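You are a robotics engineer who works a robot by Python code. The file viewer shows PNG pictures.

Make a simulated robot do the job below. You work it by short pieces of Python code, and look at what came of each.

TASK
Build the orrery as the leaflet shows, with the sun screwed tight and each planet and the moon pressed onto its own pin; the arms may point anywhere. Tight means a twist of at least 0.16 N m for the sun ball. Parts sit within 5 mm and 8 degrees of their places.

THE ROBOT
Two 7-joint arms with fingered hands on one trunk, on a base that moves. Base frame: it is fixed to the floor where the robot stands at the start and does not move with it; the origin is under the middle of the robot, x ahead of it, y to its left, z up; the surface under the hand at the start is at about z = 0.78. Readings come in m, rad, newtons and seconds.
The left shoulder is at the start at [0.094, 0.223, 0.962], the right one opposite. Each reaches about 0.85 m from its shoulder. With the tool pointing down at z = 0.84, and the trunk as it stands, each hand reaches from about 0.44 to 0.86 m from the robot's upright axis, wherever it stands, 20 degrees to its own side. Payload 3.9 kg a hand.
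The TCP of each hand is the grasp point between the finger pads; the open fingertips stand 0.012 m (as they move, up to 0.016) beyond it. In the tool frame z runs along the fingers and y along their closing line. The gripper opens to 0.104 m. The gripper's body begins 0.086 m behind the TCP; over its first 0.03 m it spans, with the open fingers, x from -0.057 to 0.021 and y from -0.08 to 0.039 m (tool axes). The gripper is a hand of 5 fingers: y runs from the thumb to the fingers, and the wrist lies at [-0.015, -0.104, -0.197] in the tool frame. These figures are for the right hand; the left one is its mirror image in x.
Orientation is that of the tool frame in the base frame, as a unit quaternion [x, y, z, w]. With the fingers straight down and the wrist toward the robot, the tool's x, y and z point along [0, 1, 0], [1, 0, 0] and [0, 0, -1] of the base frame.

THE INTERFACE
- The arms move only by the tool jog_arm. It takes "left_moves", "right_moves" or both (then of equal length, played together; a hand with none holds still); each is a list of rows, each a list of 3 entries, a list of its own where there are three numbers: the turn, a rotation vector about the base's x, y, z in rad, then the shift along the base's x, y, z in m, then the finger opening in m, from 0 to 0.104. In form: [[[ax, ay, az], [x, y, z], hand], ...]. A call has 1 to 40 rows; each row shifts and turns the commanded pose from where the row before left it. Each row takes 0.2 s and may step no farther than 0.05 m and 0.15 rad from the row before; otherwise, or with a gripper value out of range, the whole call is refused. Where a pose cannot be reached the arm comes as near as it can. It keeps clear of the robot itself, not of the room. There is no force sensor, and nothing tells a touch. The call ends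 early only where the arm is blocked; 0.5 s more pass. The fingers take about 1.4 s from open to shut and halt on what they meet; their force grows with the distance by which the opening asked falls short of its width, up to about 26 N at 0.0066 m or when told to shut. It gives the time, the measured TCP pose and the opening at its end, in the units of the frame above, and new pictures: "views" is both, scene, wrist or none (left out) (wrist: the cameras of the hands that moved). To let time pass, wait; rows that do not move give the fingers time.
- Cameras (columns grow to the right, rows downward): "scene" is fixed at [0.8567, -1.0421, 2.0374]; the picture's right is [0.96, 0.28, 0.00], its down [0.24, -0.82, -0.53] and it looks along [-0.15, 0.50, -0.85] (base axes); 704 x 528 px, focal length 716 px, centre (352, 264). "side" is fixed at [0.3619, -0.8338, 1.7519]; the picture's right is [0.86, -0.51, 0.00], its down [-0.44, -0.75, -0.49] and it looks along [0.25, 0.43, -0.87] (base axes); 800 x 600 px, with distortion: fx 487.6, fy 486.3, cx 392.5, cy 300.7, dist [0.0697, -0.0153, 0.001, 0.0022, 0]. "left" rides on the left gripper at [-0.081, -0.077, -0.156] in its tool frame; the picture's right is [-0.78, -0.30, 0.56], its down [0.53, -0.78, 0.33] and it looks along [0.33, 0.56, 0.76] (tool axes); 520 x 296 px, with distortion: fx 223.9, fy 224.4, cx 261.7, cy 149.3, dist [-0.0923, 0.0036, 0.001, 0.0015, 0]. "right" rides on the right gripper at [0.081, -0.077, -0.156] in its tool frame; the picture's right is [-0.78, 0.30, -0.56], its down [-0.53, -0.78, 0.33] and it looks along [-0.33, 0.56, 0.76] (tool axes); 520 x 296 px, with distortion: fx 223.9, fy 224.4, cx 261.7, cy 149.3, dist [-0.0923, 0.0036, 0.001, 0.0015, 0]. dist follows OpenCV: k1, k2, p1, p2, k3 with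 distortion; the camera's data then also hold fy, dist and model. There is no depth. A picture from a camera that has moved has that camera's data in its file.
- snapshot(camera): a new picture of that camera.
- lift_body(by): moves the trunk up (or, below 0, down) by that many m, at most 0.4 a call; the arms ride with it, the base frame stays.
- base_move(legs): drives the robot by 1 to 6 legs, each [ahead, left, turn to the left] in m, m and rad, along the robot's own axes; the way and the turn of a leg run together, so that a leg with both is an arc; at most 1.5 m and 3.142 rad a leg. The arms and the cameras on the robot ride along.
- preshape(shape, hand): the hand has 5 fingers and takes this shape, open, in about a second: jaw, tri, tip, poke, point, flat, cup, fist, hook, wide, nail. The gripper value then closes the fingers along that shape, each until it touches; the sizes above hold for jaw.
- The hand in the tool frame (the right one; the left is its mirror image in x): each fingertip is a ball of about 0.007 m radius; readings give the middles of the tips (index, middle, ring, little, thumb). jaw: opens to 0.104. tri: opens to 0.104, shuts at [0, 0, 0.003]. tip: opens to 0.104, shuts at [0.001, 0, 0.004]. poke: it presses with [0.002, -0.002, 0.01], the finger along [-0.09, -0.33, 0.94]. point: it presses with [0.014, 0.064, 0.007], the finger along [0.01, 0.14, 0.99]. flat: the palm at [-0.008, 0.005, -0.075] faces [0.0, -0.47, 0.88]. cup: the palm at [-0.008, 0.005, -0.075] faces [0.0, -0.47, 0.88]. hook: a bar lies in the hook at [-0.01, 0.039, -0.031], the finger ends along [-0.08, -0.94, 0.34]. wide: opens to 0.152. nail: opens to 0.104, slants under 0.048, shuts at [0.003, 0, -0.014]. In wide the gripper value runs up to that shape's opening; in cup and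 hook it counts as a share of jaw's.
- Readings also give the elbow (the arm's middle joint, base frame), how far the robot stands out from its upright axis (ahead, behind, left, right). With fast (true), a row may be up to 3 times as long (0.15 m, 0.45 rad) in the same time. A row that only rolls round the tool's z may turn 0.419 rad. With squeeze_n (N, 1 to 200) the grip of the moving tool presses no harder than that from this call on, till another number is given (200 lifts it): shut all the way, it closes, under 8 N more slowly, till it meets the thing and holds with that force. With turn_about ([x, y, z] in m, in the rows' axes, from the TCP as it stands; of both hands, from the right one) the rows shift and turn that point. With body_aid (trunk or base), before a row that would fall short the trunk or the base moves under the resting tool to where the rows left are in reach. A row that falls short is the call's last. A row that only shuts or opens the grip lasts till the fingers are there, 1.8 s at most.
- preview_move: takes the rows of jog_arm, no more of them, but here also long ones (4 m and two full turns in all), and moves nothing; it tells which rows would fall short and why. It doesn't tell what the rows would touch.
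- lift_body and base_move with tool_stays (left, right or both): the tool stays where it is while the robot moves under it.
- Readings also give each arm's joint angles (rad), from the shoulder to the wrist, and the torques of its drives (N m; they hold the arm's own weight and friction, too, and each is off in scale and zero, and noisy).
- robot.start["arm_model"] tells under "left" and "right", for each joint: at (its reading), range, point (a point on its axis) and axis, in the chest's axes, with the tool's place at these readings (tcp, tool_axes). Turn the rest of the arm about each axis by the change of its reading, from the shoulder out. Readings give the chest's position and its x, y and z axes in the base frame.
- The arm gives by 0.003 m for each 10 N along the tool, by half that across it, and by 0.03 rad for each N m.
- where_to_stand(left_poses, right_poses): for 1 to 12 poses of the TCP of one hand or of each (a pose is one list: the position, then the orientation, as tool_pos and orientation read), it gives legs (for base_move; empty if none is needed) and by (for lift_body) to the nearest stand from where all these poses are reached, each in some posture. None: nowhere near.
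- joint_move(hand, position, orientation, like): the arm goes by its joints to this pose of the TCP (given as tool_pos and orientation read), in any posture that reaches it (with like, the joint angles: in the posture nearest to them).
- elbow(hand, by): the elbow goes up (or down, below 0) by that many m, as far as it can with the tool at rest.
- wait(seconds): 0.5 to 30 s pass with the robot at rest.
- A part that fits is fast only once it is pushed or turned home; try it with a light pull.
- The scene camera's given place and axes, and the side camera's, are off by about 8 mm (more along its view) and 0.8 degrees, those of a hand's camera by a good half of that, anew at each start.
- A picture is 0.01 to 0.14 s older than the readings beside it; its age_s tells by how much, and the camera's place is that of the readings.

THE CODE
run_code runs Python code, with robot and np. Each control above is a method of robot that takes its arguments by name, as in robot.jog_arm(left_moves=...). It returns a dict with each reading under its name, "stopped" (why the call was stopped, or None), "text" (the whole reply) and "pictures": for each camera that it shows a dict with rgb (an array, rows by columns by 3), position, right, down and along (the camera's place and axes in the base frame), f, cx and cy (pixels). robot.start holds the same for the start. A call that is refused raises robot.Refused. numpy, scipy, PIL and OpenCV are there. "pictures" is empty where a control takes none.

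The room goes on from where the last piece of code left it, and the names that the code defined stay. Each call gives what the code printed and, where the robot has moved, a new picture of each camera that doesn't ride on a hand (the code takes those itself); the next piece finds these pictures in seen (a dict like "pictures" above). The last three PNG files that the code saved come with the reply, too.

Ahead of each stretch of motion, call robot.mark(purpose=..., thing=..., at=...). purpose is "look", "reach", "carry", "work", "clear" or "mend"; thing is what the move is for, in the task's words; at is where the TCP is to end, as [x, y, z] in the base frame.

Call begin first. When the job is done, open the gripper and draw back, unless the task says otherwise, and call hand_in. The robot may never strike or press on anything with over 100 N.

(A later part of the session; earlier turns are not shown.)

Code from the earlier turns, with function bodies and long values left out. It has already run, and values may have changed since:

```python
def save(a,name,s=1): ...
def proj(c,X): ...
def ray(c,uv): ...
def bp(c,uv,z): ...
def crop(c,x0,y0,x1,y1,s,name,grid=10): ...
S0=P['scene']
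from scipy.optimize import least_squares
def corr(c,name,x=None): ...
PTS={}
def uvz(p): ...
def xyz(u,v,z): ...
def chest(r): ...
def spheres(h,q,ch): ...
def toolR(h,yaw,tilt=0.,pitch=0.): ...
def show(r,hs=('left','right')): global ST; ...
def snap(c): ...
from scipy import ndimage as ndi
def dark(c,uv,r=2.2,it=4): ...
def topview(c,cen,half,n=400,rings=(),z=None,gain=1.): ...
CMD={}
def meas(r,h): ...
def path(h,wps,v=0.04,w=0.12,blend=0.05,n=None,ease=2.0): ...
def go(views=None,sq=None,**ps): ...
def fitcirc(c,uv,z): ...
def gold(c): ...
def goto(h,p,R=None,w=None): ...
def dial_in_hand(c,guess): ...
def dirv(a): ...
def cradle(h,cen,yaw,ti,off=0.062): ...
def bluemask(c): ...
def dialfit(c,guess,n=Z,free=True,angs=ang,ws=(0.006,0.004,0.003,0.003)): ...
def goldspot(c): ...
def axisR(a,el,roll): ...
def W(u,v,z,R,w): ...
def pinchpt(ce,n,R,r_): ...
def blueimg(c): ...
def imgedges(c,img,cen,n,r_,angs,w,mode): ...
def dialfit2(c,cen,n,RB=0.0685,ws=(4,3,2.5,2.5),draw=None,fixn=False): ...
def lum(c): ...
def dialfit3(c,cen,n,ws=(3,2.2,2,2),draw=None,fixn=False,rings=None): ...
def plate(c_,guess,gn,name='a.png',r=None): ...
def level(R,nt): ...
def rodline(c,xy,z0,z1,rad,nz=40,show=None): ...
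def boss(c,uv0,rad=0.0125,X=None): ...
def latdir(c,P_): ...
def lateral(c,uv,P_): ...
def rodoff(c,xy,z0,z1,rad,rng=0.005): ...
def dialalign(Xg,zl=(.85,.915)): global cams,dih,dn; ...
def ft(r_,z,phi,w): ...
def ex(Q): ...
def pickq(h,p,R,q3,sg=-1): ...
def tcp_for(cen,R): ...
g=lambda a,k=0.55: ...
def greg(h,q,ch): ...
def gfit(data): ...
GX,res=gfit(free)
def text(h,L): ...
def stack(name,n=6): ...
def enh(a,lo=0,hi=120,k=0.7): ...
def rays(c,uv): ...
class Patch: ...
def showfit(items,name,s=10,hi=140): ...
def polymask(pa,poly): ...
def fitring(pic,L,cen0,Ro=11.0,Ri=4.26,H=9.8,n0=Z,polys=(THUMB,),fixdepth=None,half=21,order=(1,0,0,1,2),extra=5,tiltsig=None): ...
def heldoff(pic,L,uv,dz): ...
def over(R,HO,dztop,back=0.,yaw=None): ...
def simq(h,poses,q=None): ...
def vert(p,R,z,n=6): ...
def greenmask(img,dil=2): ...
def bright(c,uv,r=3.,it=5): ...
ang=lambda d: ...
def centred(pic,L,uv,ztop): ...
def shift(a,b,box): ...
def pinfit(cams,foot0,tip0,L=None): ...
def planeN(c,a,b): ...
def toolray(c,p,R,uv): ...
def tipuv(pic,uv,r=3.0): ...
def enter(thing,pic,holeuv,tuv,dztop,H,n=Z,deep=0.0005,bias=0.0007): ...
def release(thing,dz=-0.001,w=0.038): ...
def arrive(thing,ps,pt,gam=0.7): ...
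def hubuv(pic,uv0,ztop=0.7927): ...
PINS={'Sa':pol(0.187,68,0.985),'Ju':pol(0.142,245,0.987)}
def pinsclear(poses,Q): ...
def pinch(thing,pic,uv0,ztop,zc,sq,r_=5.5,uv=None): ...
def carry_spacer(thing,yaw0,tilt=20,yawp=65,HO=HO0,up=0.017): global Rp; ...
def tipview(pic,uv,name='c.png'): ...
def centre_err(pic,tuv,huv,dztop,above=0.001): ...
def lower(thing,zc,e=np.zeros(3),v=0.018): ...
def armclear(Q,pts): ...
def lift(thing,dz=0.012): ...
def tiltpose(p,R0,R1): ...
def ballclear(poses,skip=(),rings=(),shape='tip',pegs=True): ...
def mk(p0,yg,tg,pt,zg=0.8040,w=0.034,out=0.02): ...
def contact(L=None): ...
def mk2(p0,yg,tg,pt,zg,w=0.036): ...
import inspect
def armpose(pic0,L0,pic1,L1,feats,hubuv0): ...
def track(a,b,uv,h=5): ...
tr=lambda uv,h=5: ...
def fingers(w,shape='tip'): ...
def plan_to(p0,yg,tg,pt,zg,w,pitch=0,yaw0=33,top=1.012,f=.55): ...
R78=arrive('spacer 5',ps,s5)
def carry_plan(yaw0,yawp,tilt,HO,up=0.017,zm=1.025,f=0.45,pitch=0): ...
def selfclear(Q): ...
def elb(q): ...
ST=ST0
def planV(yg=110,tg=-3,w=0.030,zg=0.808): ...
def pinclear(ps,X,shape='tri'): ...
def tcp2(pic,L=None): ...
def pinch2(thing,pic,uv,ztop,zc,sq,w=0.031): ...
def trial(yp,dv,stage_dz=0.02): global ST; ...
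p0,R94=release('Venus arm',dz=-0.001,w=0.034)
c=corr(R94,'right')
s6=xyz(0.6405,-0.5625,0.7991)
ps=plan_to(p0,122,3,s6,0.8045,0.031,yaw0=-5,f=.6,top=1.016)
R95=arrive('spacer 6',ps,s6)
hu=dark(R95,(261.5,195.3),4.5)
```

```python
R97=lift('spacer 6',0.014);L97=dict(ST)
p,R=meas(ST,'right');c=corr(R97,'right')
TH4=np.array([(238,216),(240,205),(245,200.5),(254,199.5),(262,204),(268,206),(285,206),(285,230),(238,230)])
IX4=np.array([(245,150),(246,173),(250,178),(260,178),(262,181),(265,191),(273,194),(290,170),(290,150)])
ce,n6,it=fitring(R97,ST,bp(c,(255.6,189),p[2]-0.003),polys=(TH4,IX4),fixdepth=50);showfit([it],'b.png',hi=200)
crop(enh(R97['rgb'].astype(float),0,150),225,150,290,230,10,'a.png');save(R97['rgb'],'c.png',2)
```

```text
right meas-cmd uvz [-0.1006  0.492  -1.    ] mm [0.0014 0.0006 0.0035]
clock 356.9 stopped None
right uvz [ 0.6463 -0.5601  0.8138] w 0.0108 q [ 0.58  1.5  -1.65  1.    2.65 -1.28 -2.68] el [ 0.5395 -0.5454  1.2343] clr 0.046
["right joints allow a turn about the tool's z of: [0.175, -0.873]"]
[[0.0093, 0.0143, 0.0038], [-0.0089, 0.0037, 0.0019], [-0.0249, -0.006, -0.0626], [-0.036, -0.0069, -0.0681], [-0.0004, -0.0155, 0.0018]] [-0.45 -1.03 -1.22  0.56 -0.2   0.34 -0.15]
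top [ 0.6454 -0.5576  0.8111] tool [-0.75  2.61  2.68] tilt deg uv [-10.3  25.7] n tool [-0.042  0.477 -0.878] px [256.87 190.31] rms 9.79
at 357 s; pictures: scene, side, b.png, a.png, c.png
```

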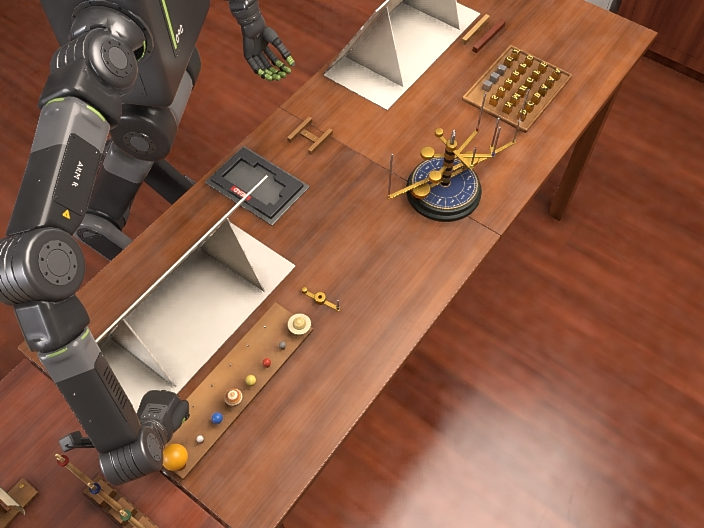

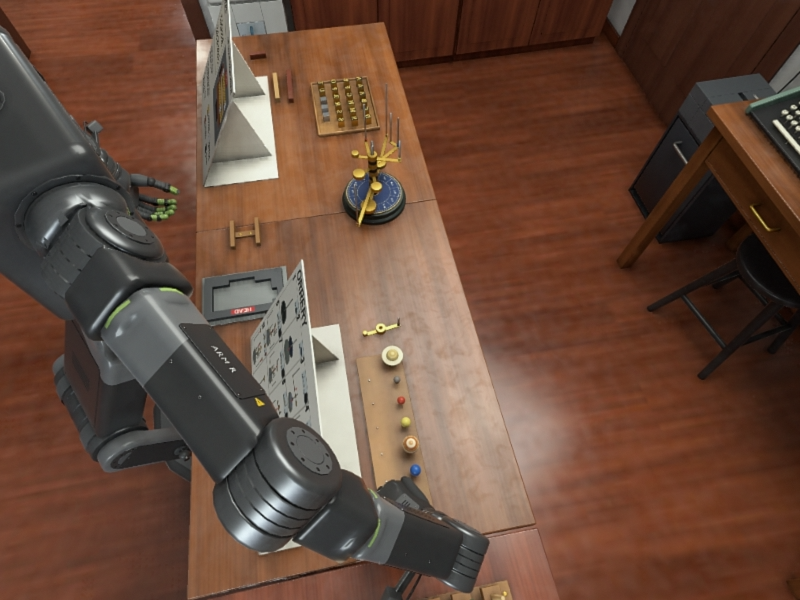

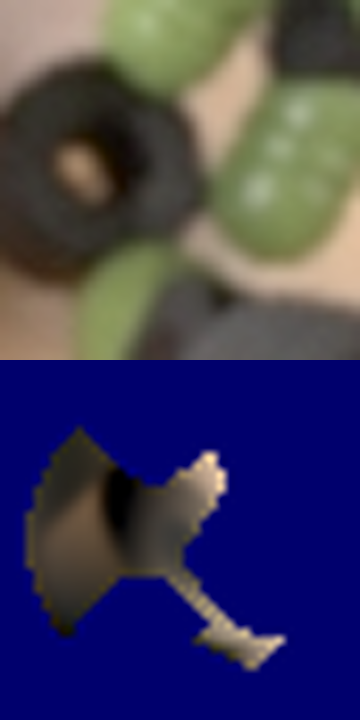

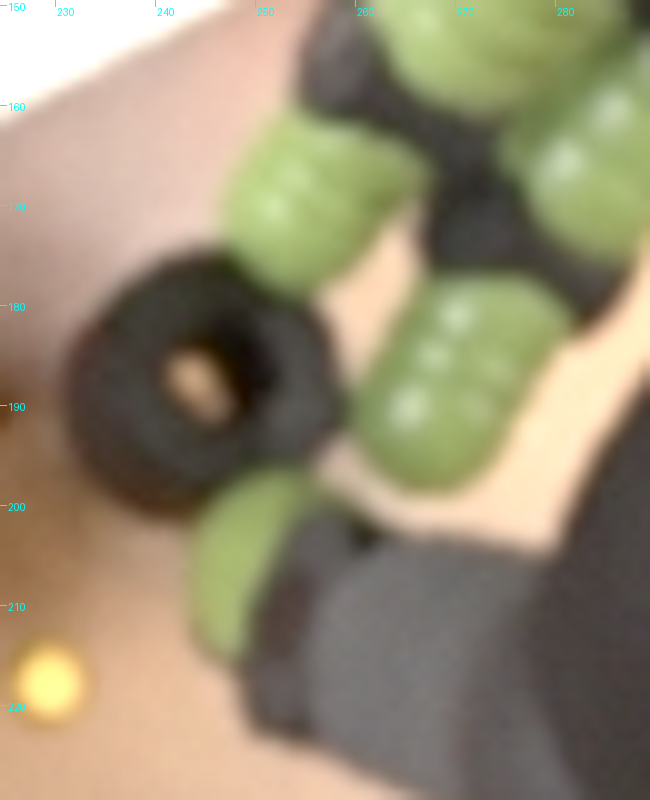

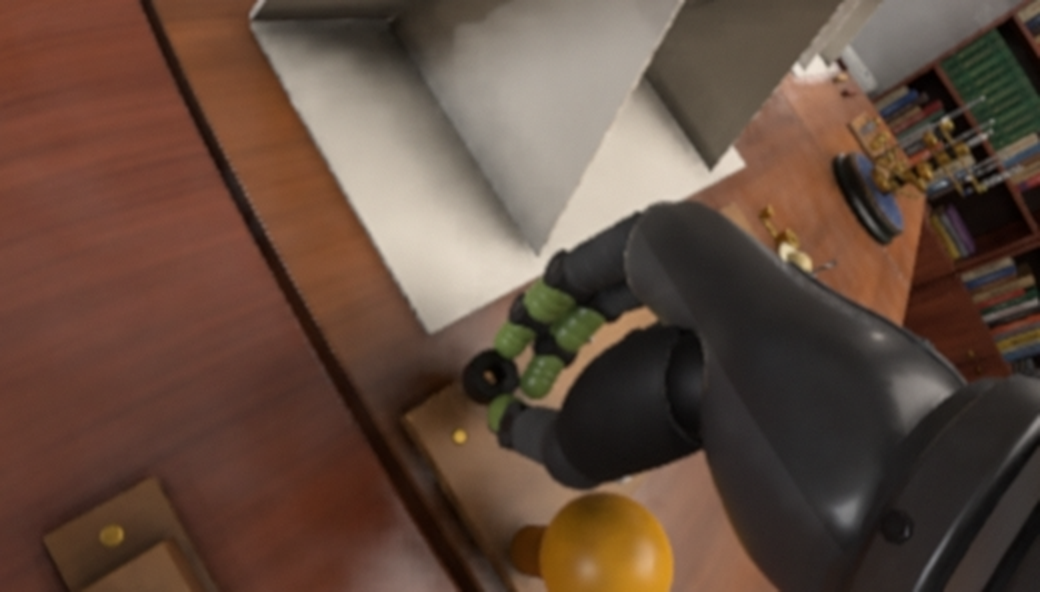

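```python
R98=snap('right');print(shift(R97,R98,(232,176,258,200)))
TH5=np.array([(241,216),(243,204),(247,197),(255,195),(262,200),(285,203),(285,230),(241,230)])
IX5=np.array([(245,150),(245,173),(249,179),(256,181),(260,176),(290,170),(290,150)]);MD5=np.array([(258.5,186),(258.5,197),(270,202),(280,180),(265,177)])
c=corr(R98,'right')
for dz in(-0.003,-0.006):
    ce,n6,it=fitring(R98,ST,bp(c,(246.5,187),p[2]+dz),polys=(TH5,IX5,MD5),fixdepth=3)
showfit([it],'b.png',hi=200)
c95=corr(R95,'right')
for uv in((214,212),(240,197),(265,180.5),(240,250)): print(uvz(bp(c95,uv,0.789)))
print('nail',uvz(bp(c,(229.3,217.7),0.7895)))
```

```text
[ 0.0071 -0.0023]
top [ 0.6386 -0.5638  0.8111] tool [8.38 1.02 3.15] tilt deg uv [-1.4 -3.5] n tool [ 0.105 -0.037 -0.994] px [247.23 186.91] rms 3.45
top [ 0.6386 -0.5635  0.8106] tool [8.2  1.25 3.6 ] tilt deg uv [-1.5 -3.5] n tool [ 0.107 -0.036 -0.994] px [247.22 186.88] rms 3.44
[ 0.6323 -0.5998  0.789 ]
[ 0.6343 -0.573   0.789 ]
[ 0.635  -0.5412  0.789 ]
[ 0.6689 -0.598   0.789 ]
nail [ 0.6529 -0.5818  0.7895]
at 357 s; pictures: b.png
```

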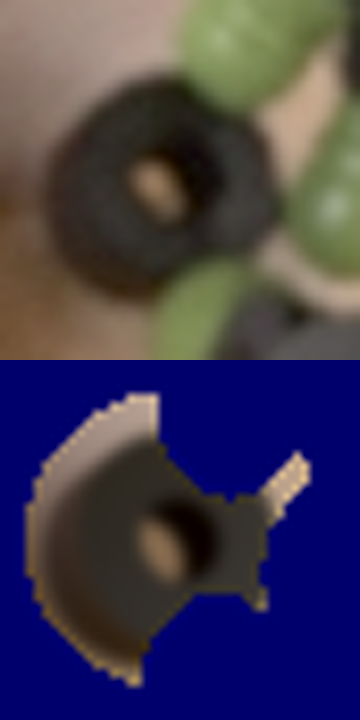

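```python
r=robot.wait(seconds=2);show(r,['right']);R99=snap('right');print(shift(R98,R99,(232,176,258,200)),ST['right_fingertips'])
save(np.hstack([np.array(crop(enh(x['rgb'].astype(float),0,150),225,150,290,230,8,None)) for x in (R98,R99)]),'a.png')
```

```text
clock 358.9 stopped None
right uvz [ 0.646  -0.5602  0.8142] w 0.0075 q [ 0.58  1.5  -1.65  1.    2.65 -1.28 -2.68] el [ 0.5396 -0.5458  1.234 ] clr 0.046
[-0.6604 -0.0308] [[0.0076, 0.0136, 0.0044], [-0.0088, 0.0019, 0.0027], [-0.0249, -0.006, -0.0626], [-0.036, -0.0069, -0.0681], [0.001, -0.0155, 0.0022]]
at 359 s; pictures: scene, side, a.png
```

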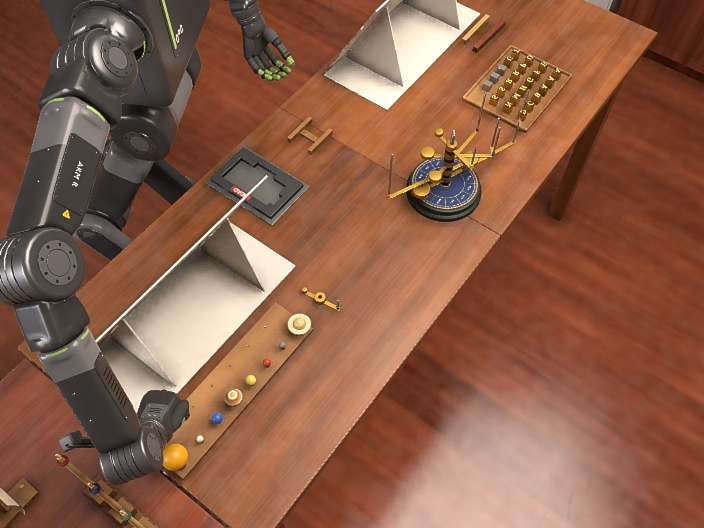

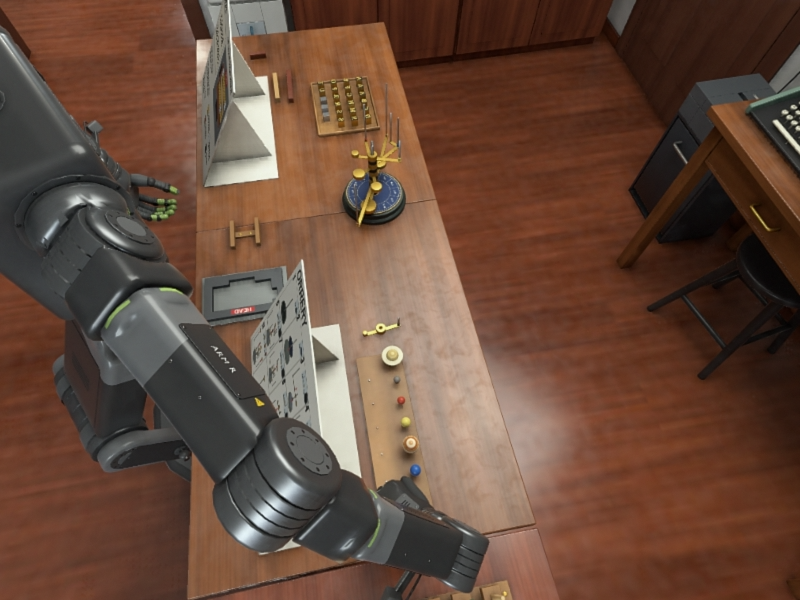

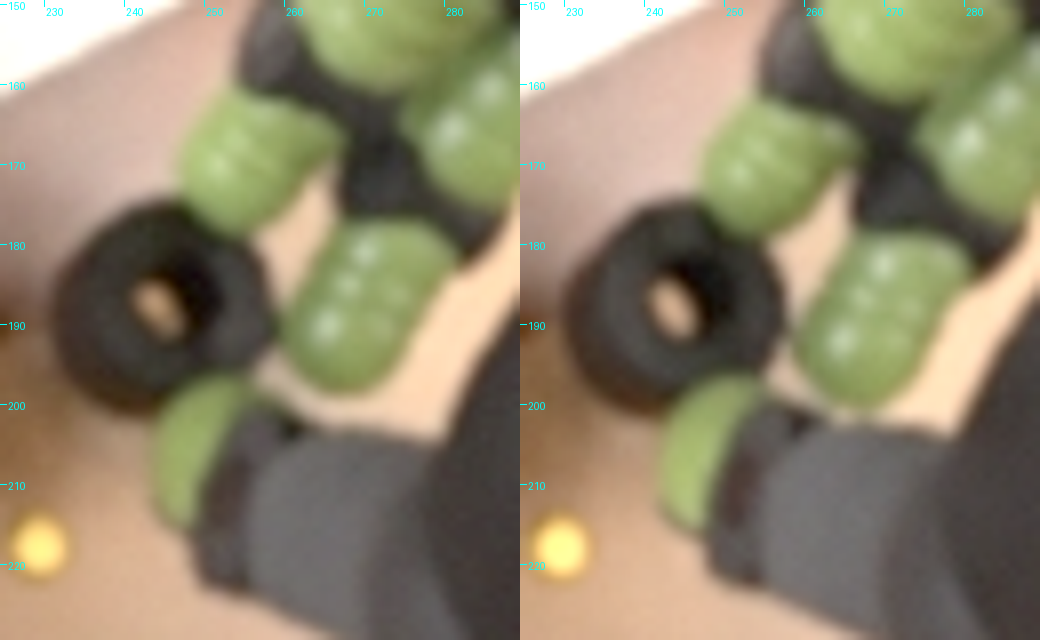

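```python
c=corr(R99,'right')
for nm,uv,z in(('leaf corner',(215.5,166),0.780),('leaf2',(126,12),0.780),('gap',(190,215),0.778),('gap',(140,130),0.778),('tray c',(202.5,207.5),0.789),('tray e',(225,189),0.789)): print(nm,uvz(bp(c,uv,z)))
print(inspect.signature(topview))
p,R=meas(ST,'right');ce,n6,it=fitring(R99,ST,bp(c,(246.5,187),p[2]-0.0035),polys=(TH5,IX5,MD5),fixdepth=30)
# sphere fit of the sun in three pictures
def sphfit(pic,uv,rp,test=None,name=None):
    c=corr(pic,'right');a=pic['rgb'].astype(float);s=(a[...,0]-a[...,2])/(a.sum(2)+1);pts=[]
    for t in np.linspace(0,2*np.pi,72,endpoint=False):
        rr=np.linspace(rp*.8,rp*1.2,60);x=uv[0]+rr*np.cos(t);y=uv[1]+rr*np.sin(t)
        if x.min()<1 or y.min()<1 or x.max()>518 or y.max()>294 or (test and not test(np.degrees(t))): continue
        v=ndi.map_coordinates(ndi.gaussian_filter(s,.7),[y,x],order=1);i=np.argmin(np.gradient(v));pts.append((x[i],y[i]))
    D=np.array([ray(c,q_) for q_ in pts]);D=D.reshape(len(pts),-1)[:,-3:];D/=np.linalg.norm(D,axis=1)[:,None]
    f=lambda x:(np.arccos(D@(x[:3]/np.linalg.norm(x[:3])))-x[3])*224
    m=D.mean(0);s_=least_squares(f,np.r_[m/np.linalg.norm(m),rp/224],loss='cauchy',f_scale=.4);d=s_.x[:3]/np.linalg.norm(s_.x[:3])
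    print(len(pts),'med res',np.median(np.abs(s_.fun)).round(2),'ang',s_.x[3].round(4));return c['position'],d,s_.x[3]
F=[sphfit(R78,(150,219),47),sphfit(R99,(303,280),34,lambda t:t>200 or t<10),sphfit(R95,(324,286),35,lambda t:t>200 or t<10)]
def f(x): return np.concatenate([np.r_[np.cross(d,x[:3]-o),np.linalg.norm(x[:3]-o)*np.sin(a)-x[3]] for o,d,a in F])*1000
s_=least_squares(f,np.r_[PTS['bSu'],0.023]);print(uvz(s_.x[:3]),s_.x[3],s_.fun.round(1))
```

```text
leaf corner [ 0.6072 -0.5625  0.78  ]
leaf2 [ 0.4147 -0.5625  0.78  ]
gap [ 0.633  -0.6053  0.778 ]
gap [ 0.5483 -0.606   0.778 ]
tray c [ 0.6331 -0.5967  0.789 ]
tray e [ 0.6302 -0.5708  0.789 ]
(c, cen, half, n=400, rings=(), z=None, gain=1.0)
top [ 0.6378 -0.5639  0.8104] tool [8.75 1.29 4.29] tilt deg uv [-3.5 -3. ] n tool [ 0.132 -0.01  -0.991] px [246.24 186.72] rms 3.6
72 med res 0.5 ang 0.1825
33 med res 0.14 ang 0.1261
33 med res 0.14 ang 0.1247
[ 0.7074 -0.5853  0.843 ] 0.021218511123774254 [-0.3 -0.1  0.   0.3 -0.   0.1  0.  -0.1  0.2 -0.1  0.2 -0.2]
at 359 s; pictures: none, as the robot has not moved
```

```python
PTS['bSu']=xyz(0.7080,-0.5853,0.840)
p0=CMD['right'][0].copy();Rc=CMD['right'][1];d=xyz(0.640-0.6378,-0.577+0.5639,0)
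ps=[(p0+d*.5+[0,0,-0.002],Rc,0),(p0+d+[0,0,-0.006],Rc,0),(p0+d+[0,0,-0.0095],Rc,0),(p0+d+[0,0,-0.011],Rc,0),(p0+d+[0,0,-0.011],Rc,0.031)]
print(ballclear(ps,shape='tri',pegs=False),ballclear(ps,shape='tri',skip=('bSu',)),uvz(ps[-1][0]));Q,cl=simq('right',ps);print(Q[-1].round(2),cl)
C,r_=spheres('right',Q[-1],chest(ST));print((np.linalg.norm(C-PTS['bSu'],axis=1)-r_-0.022).round(3))
```

```text
(0.007, 'bSu', 6, 3) (0.0045, 'peg', 13, 4) [ 0.6486 -0.5737  0.8038]
[ 0.55  1.44 -1.67  0.86  2.69 -1.33 -2.74] [0.044  0.0418 0.0394 0.0388 0.0388]
[0.476 0.434 0.395 0.361 0.331 0.308 0.271 0.236 0.201 0.168 0.138 0.112 0.096 0.098 0.054 0.022 0.001 0.008 0.124 0.106 0.004]
at 359 s; pictures: none, as the robot has not moved
```

```python
robot.mark(purpose='mend',thing='spacer 6',at=ps[-1][0].tolist())
ps=ps[:3]+[(ps[3][0]-[0,0,0.0004],Rc,0),(ps[3][0]-[0,0,0.0004],Rc,0),(ps[3][0]-[0,0,0.0004],Rc,0.032)]
r=go(right=ps,views='wrist');R100=r['pictures']['right'];print(ST['right_fingertips']);contact()
crop(enh(R100['rgb'].astype(float),0,150),215,150,300,235,10,'a.png')
```

```text
right meas-cmd uvz [ 0.3063  1.7696 -0.4   ] mm [0.0014 0.0006 0.0035]
clock 361.6 stopped None
right uvz [ 0.6489 -0.5719  0.803 ] w 0.0312 q [ 0.55  1.44 -1.66  0.88  2.69 -1.32 -2.74] el [ 0.5451 -0.5396  1.2195] clr 0.039
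["right joints allow a turn about the tool's z of: [0.175, -0.698]"]
[[0.0087, 0.0237, 0.004], [-0.0081, 0.0222, 0.0033], [-0.0246, -0.0072, -0.0555], [-0.0372, -0.007, -0.0622], [-0.0003, -0.0254, 0.0031]]
F uvz [ 1.3 -0.1  3.1] M [ 0.04  0.16 -0.07]
Fz only 3.5 at offset [0.03  0.005 0.   ] res [ 0.51  0.59 -0.88  0.63 -0.15  0.   -0.17]
at 362 s; pictures: scene, side, a.png
```

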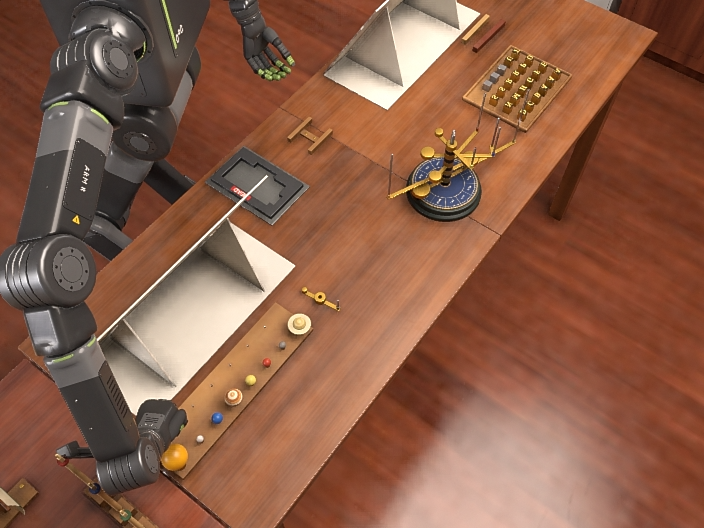

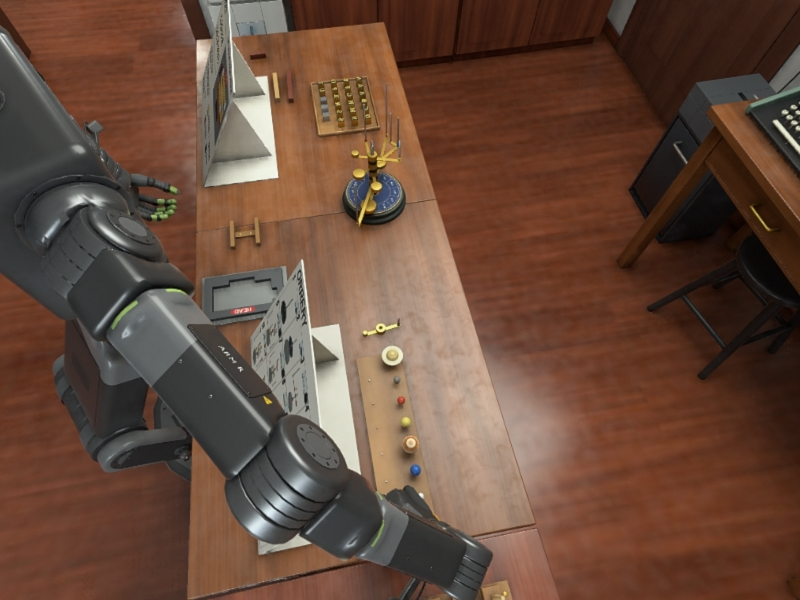

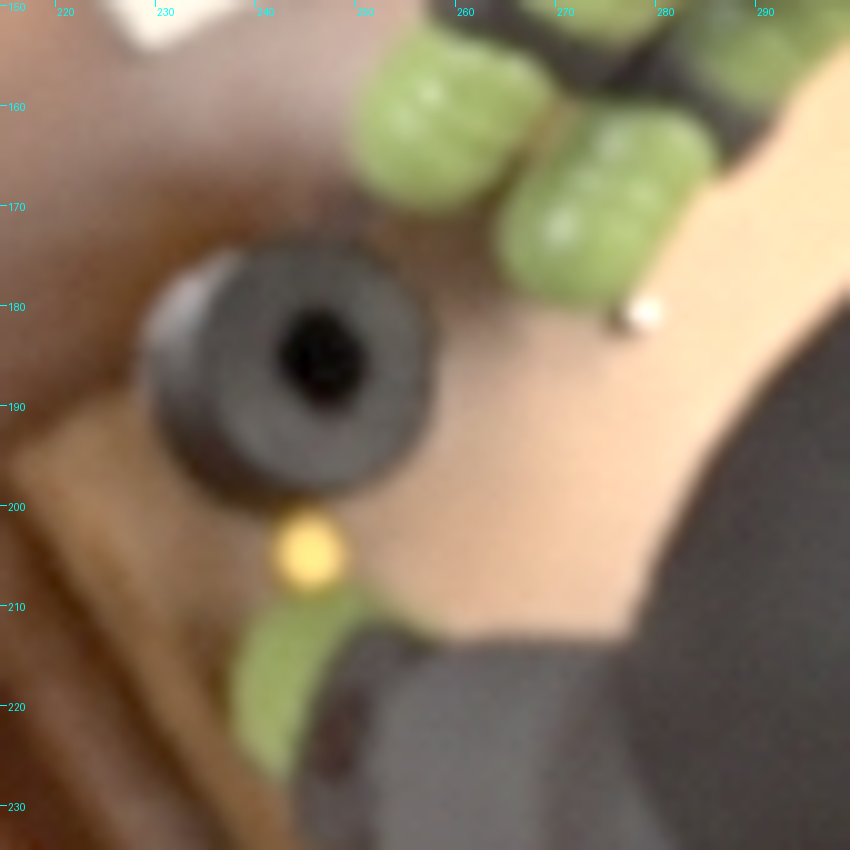

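```python
def pinch2(thing,pic,uv,ztop,zc,sq,w=0.031,bx=0.002,by=-0.001,purpose='reach'):
    Rc=CMD['right'][1];e=centred(pic,ST,uv,ztop)+(bx*Rc[:,0]+by*Rc[:,1])*[1,1,0];print(uv,uvz(e)*1000);p0=CMD['right'][0].copy()
    p1=p0+e;p1[2]=zc;pm=p0+e*(1 if np.linalg.norm(e)<.006 else .7);pm[2]=zc+0.35*(p0[2]-zc)
    robot.mark(purpose=purpose,thing=thing,at=p1.tolist())
    r=go(right=[(pm,Rc,w),(p1,Rc,w),(p1,Rc,w),(p1,Rc,0.0)],views='wrist',sq=sq)
    new=r['pictures']['right'];print(ST['right_fingertips'],(text('right',ST)-res[-1]).round(2),uvz(tcp2(new)[1]))
    save(np.hstack([np.array(crop(enh(x['rgb'].astype(float),0,170),205,150,290,250,6,None)) for x in (pic,new)]),'a.png');return new
hu=dark(R100,(246.8,185.3),4.5)
R101=pinch2('spacer 6',R100,hu,0.7991,0.8005,8,purpose='mend')
```

```text
[246.5356 185.4371] [-8.6937 -8.6926  0.    ]
right meas-cmd uvz [0.0276 2.0823 1.3   ] mm [0.0032 0.0015 0.0035]
clock 363.7 stopped None
right uvz [ 0.64   -0.5803  0.8018] w 0.0114 q [ 0.52  1.45 -1.66  0.87  2.72 -1.32 -2.77] el [ 0.545  -0.5374  1.218 ] clr 0.036
["right joints allow a turn about the tool's z of: [0.175, -0.524]"]
[[0.0091, 0.007, 0.0056], [-0.0095, 0.0094, 0.0038], [-0.0246, -0.0072, -0.0555], [-0.036, -0.0078, -0.0622], [0.0002, -0.0245, 0.0028]] [-0.4  -1.53 -2.11  0.16 -0.71  1.14 -0.2 ] [ 0.6375 -0.5796  0.8015]
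at 364 s; pictures: scene, side, a.png
```

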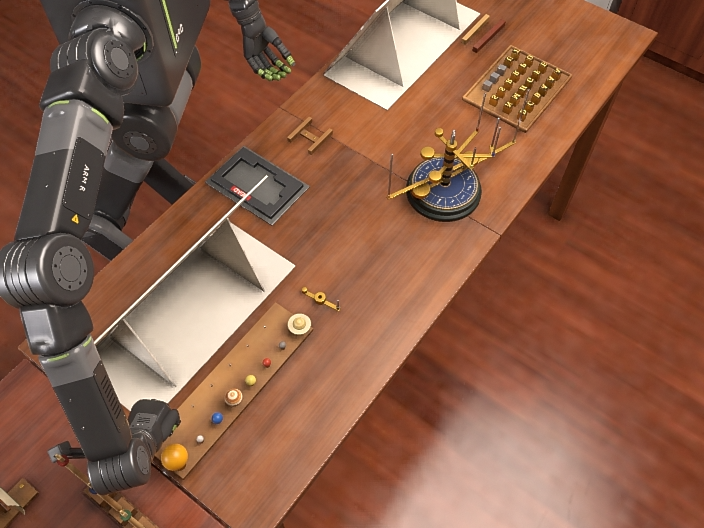

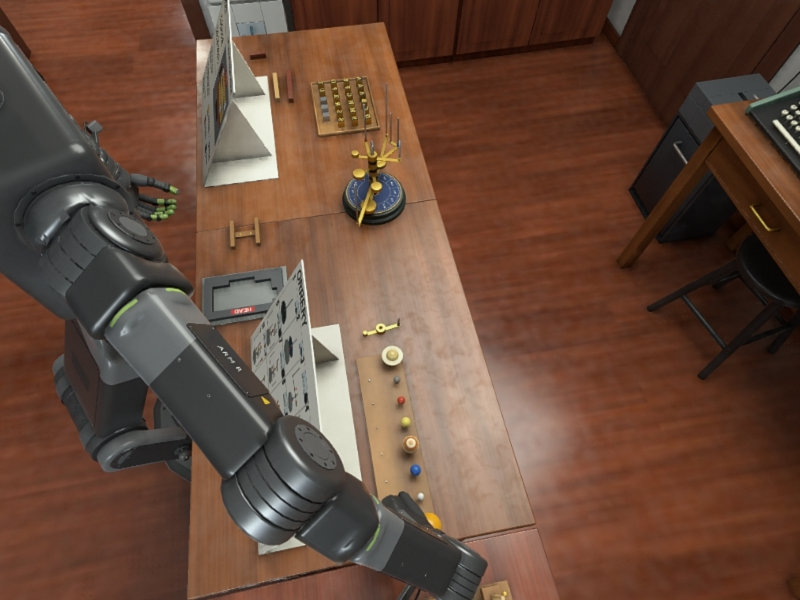

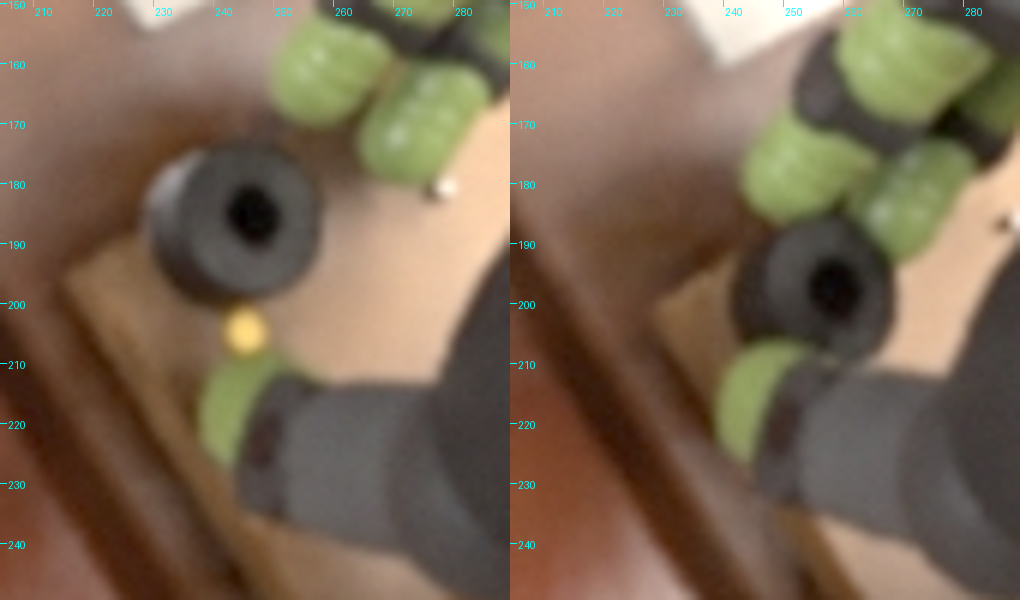

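```python
p1=CMD['right'][0].copy();Rc=CMD['right'][1];robot.mark(purpose='carry',thing='spacer 6',at=(p1+[0,0,0.013]).tolist())
r=go(right=[(p1+[0,0,dz],Rc,0.0) for dz in(.0015,.003,.005,.009,.013)],views='wrist');R102=r['pictures']['right'];print(ST['right_fingertips'],(text('right',ST)-res[-1]).round(2))
save(np.hstack([np.array(crop(enh(x['rgb'].astype(float),0,170),225,150,290,230,8,None)) for x in (R101,R102)]),'a.png')
```

```text
right meas-cmd uvz [ 1.4456  2.28   -0.3   ] mm [-0.0013  0.0015  0.0016]
clock 365.1 stopped None
right uvz [ 0.6414 -0.5801  0.8132] w 0.0106 q [ 0.53  1.48 -1.65  0.91  2.7  -1.32 -2.75] el [ 0.5386 -0.5451  1.23  ] clr 0.044
["right joints allow a turn about the tool's z of: [0.175, -0.698]"]
[[0.0103, 0.0066, 0.0043], [-0.0096, 0.009, 0.0032], [-0.025, -0.0065, -0.0654], [-0.0372, -0.0075, -0.0702], [-0.0009, -0.021, 0.0036]] [ 0.29 -1.46 -1.39  0.44 -0.26  0.21 -0.15]
at 365 s; pictures: scene, side, a.png
```

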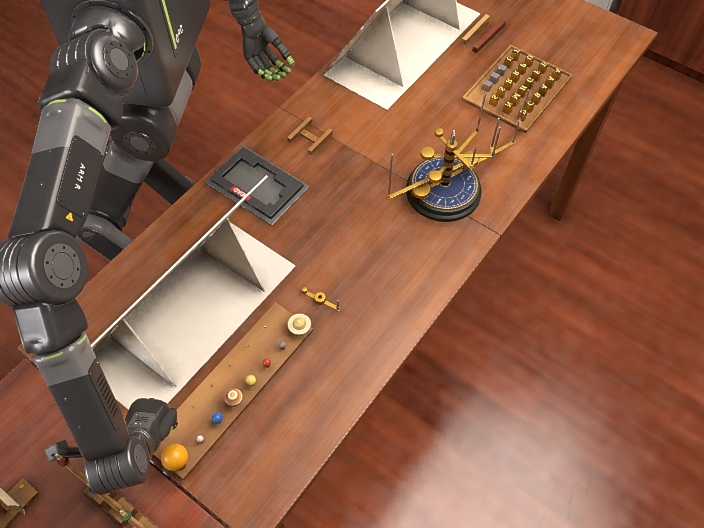

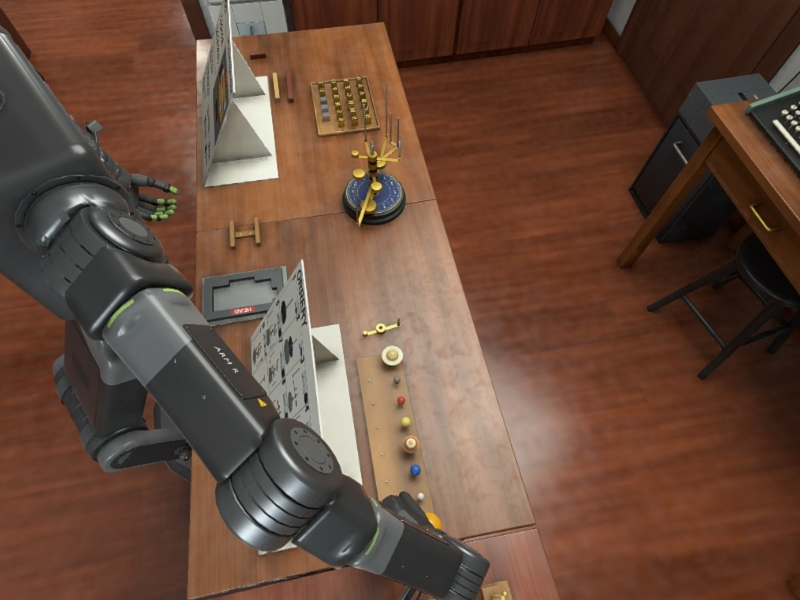

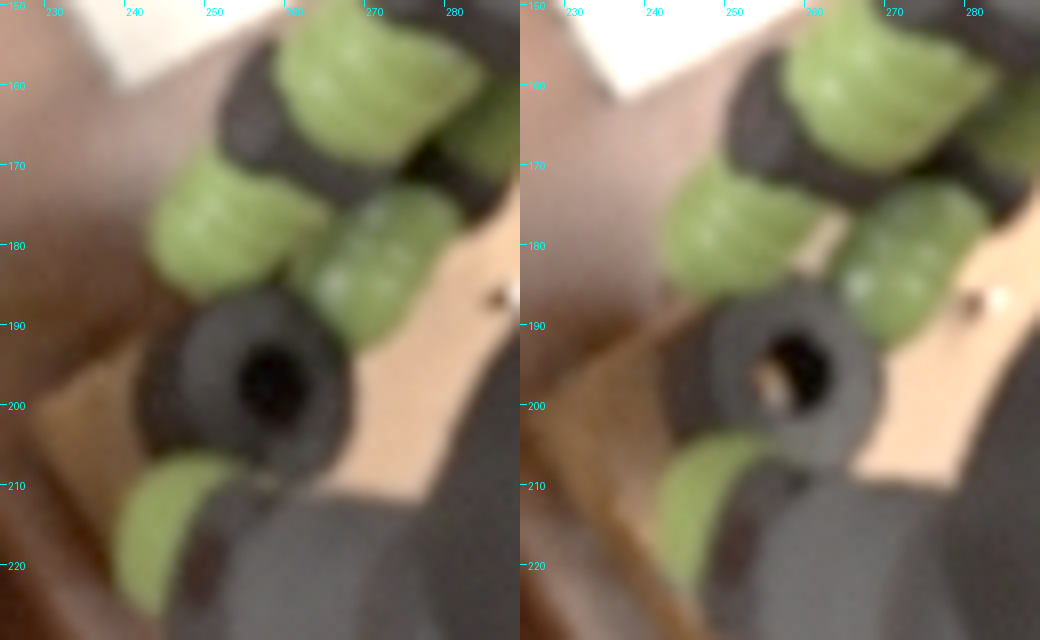

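```python
p,R=meas(ST,'right');c=corr(R102,'right')
TH6=np.array([(238,222),(241,208),(246,203),(254,202.5),(262,207),(268,208),(285,208),(285,230),(238,230)])
IX6=np.array([(240,150),(240,184),(247,188.5),(257,186),(262,185),(266,190),(272,195),(290,175),(290,150)])
ce,n6,it=fitring(R102,ST,bp(c,(259,196),p[2]-0.003),polys=(TH6,IX6),fixdepth=20);showfit([it],'c.png',hi=200)
HO6=np.array([-0.0045,-0.003,0.003]);nt=n6@R;print(np.degrees(nt[:2]))
```

```text
top [ 0.6444 -0.5837  0.8106] tool [-0.82 -4.63  2.57] tilt deg uv [-3.5  0.6] n tool [ 0.101  0.041 -0.994] px [259.17 195.85] rms 3.62
[5.7789 2.3592]
at 365 s; pictures: c.png
```

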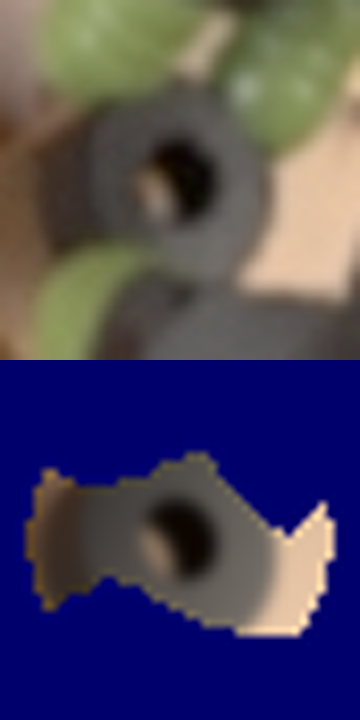

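```python
HO6=np.array([-0.0008,-0.0046,0.0026])
def carry_plan(yaw0,yawp,tilt,HO,up=0.017,zm=1.025,f=0.45,pitch=0,rise=0.13):
    Rp=toolR('right',yawp,tilt,pitch);pa_=over(Rp,HO,up,0.018);p0=CMD['right'][0]
    ps=[(p0+[0,0,0.006],CMD['right'][1],0)]
    ps+=path('right',[(p0+[0,0,0.06],None,None),(p0+xyz(0.02,0.03,rise),None,None),(xyz(0.76,-0.16,zm),toolR('right',yawp+(yaw0-yawp)*f,tilt,pitch),None),(pa_+xyz(0.01,-0.07,0.035),toolR('right',yawp+3,tilt,pitch),None),(pa_+xyz(0,-0.005,0.012),Rp,None),(pa_,Rp,None)],v=0.04,w=0.12,blend=0.04)
    return ps,Rp
ps,Rp=carry_plan(122,100,5,HO6);dn=vert(ps[-1][0]+0.018*Rp[:,0],Rp,0.95)
Q,cl=simq('right',ps+dn);print(len(ps),cl.min().round(3),Q[len(ps)-1].round(2),ballclear(ps[:6],shape='tri',pegs=False))
print({k:pinclear(ps+dn,PINS[k]).min().round(3) for k in PINS},[uvz(x[0]).round(3) for x in ps[-5:]])
robot.mark(purpose='carry',thing='spacer 6',at=ps[-1][0].tolist())
r=go(right=ps,views='wrist');R103=r['pictures']['right'];c=corr(R103,'right')
print(proj(c,[PTS['ptop']]),ST['right_fingertips'])
crop(enh(R103['rgb'].astype(float),0,230),200,160,290,250,10,'a.png')
p,R=meas(ST,'right');ce,n6,it=fitring(R103,ST,p+R@HO6,polys=(TH6,IX6),fixdepth=50);showfit([it],'b.png',hi=200)
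tu=tipuv(R103,proj(c,PTS['ptop'])[0]);print('tip px',tu);tipview(R103,proj(c,PTS['ptop'])[0])
```

```text
26 0.047 [ 1.27  0.18 -1.18  0.87  1.61 -1.16 -0.7 ] (0.0112, 'bSu', 10, 0)
{'Sa': 0.138, 'Ju': 0.078, 'post': 0.005, 'Ma': 0.069, 'Ea': 0.03, 'Mo': 0.037, 'Ve': 0.026} [array([0.77 , 0.078, 1.03 ]), array([0.771, 0.117, 1.029]), array([0.769, 0.154, 1.022]), array([0.763, 0.193, 1.006]), array([0.763, 0.2  , 0.996])]
right meas-cmd uvz [0.8138 1.9075 1.9402] mm [-0.0029  0.0045 -0.0013]
clock 371.6 stopped None
right uvz [0.7634 0.2018 0.9978] w 0.0 q [ 1.28  0.19 -1.2   0.87  1.62 -1.16 -0.69] el [ 0.6615 -0.1576  1.1886] clr 0.100
["right joints allow a turn about the tool's z of: [2.443, -0.349]"]
[[228.2699 194.65  ]] [[0.0082, 0.0019, 0.0042], [-0.0091, 0.0018, 0.0032], [-0.0251, -0.0042, -0.066], [-0.0374, -0.0063, -0.0706], [-0.001, -0.0042, 0.0024]]
top [0.7663 0.1973 0.9956] tool [-2.28 -4.87  1.97] tilt deg uv [-0.5  6.7] n tool [ 0.08   0.114 -0.99 ] px [259.3  199.06] rms 6.89
tip px [230.3043 198.6333]
at 372 s; pictures: scene, side, a.png, b.png, c.png
```

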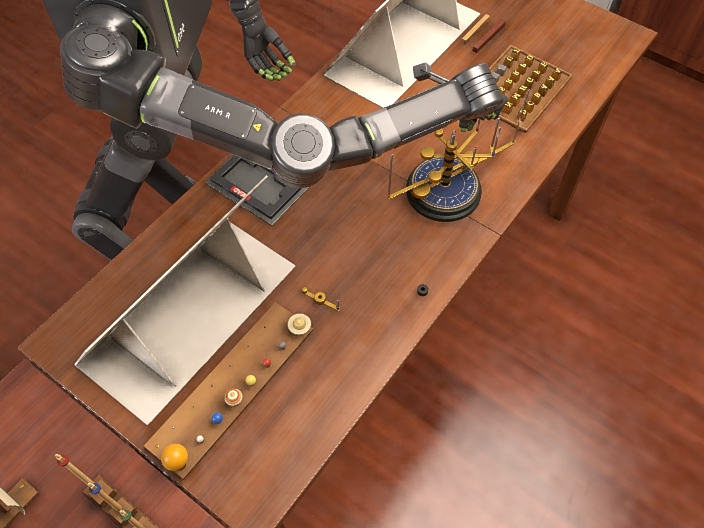

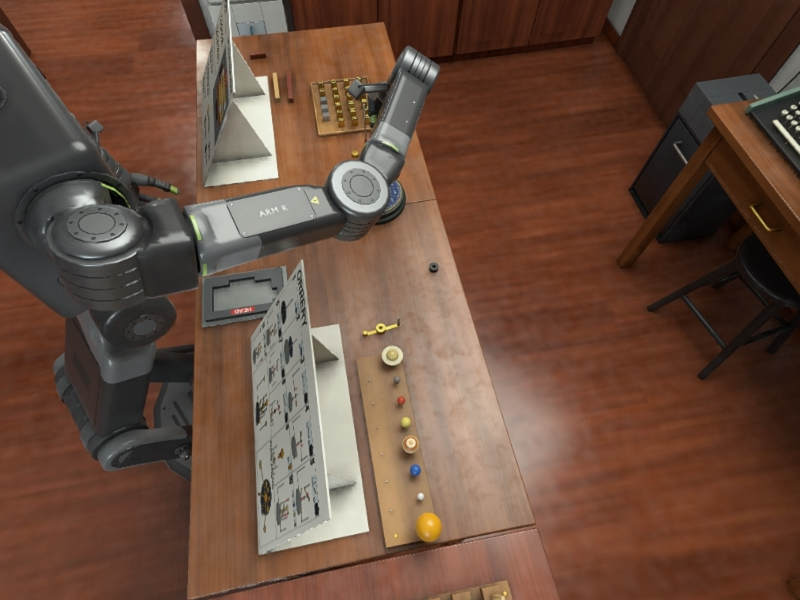

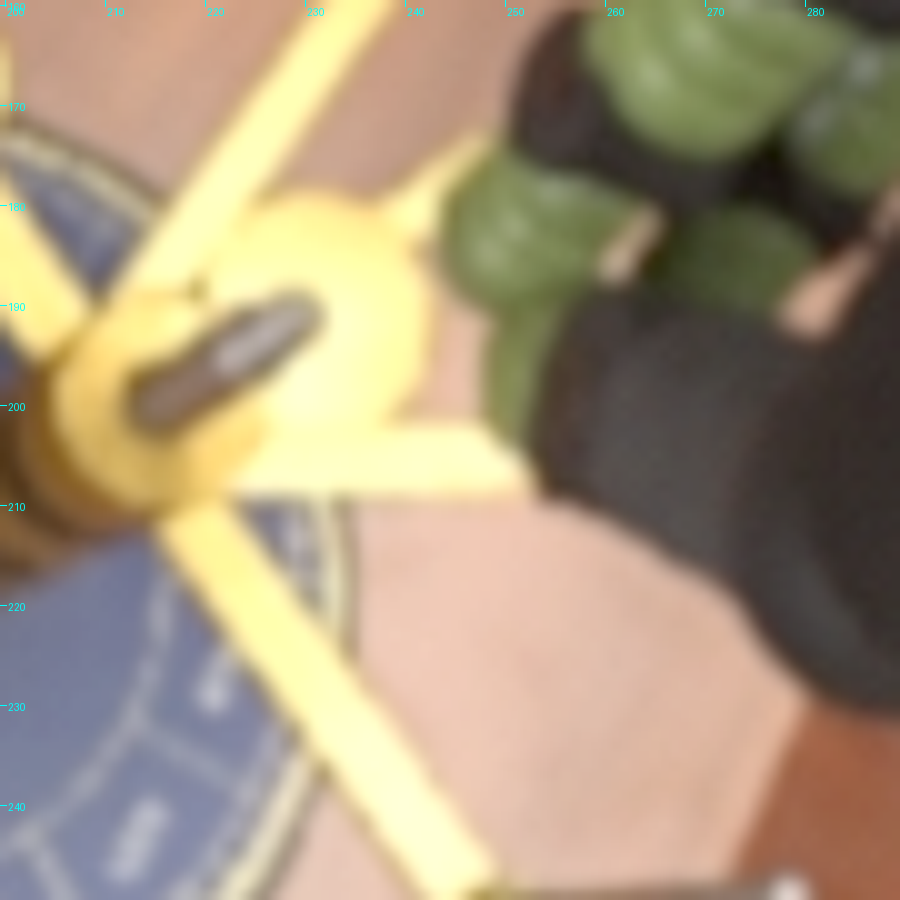

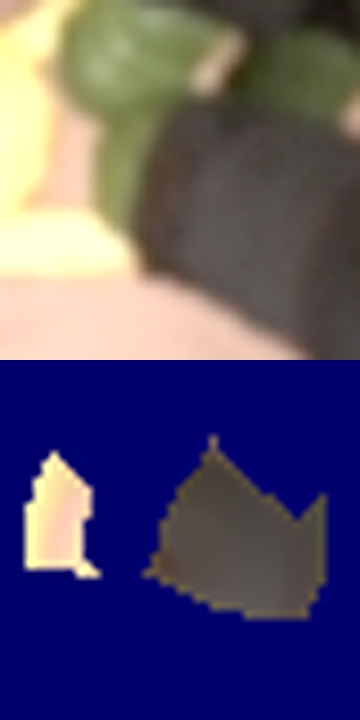

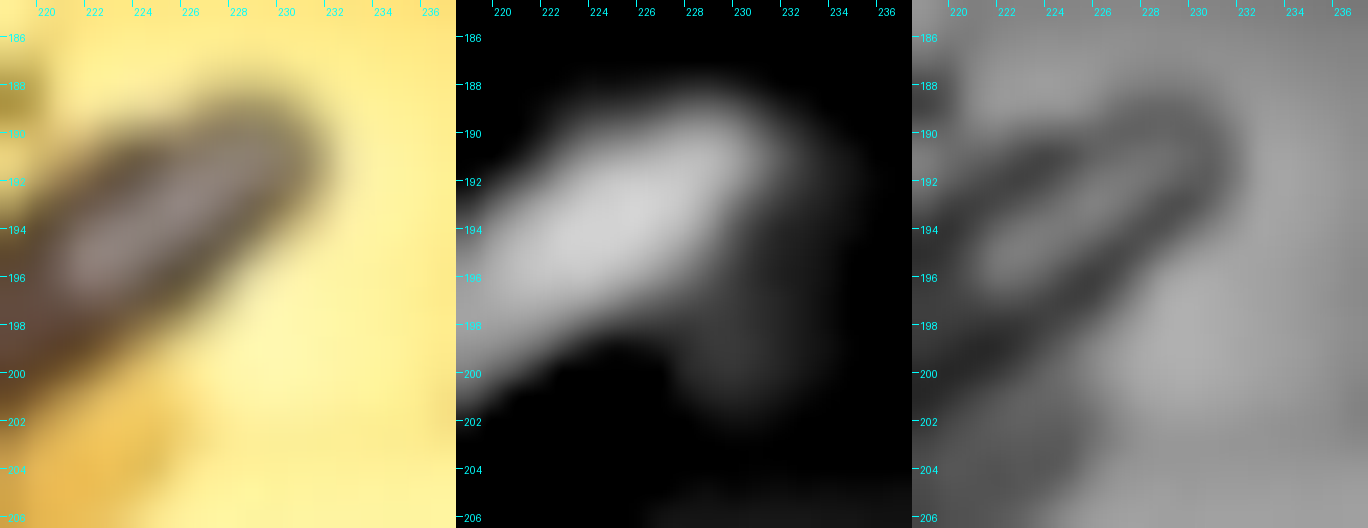

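```python
Sc=snap('scene');Sd=snap('side')
save(np.hstack([np.array(crop(Sc['rgb'],408,275,438,305,16,None,grid=5)),np.array(crop(Sd['rgb'],419,253,449,283,16,None,grid=5))]),'a.png')
u1=dark(Sc,(423,290),7);u2=dark(Sd,(434,268),7);print(u1,u2)
print(uvz(bp(corr(Sc,'scene'),u1,0.783)),uvz(bp(corr(Sd,'side'),u2,0.783)))
save(R103['rgb'],'b.png',2)
d=np.abs(Sc['rgb'].astype(float)-S0['rgb'].astype(float)).mean(2) if isinstance(S0,dict) else None
save(np.hstack([np.array(crop(x['rgb'],140,270,360,490,3,None)) for x in (S0,Sc)]),'c.png')
for uv in((500,235),(400,350),(300,495)): print('edge',uvz(bp(corr(Sc,'scene'),uv,0.778)))
```

```text
[421.8678 290.8721] [432.9781 268.667 ]
[ 0.8499 -0.0425  0.783 ] [ 0.8483 -0.0437  0.783 ]
edge [0.9046 0.1706 0.778 ]
edge [ 0.8878 -0.1725  0.778 ]
edge [ 0.9061 -0.4979  0.778 ]
at 372 s; pictures: a.png, b.png, c.png
```

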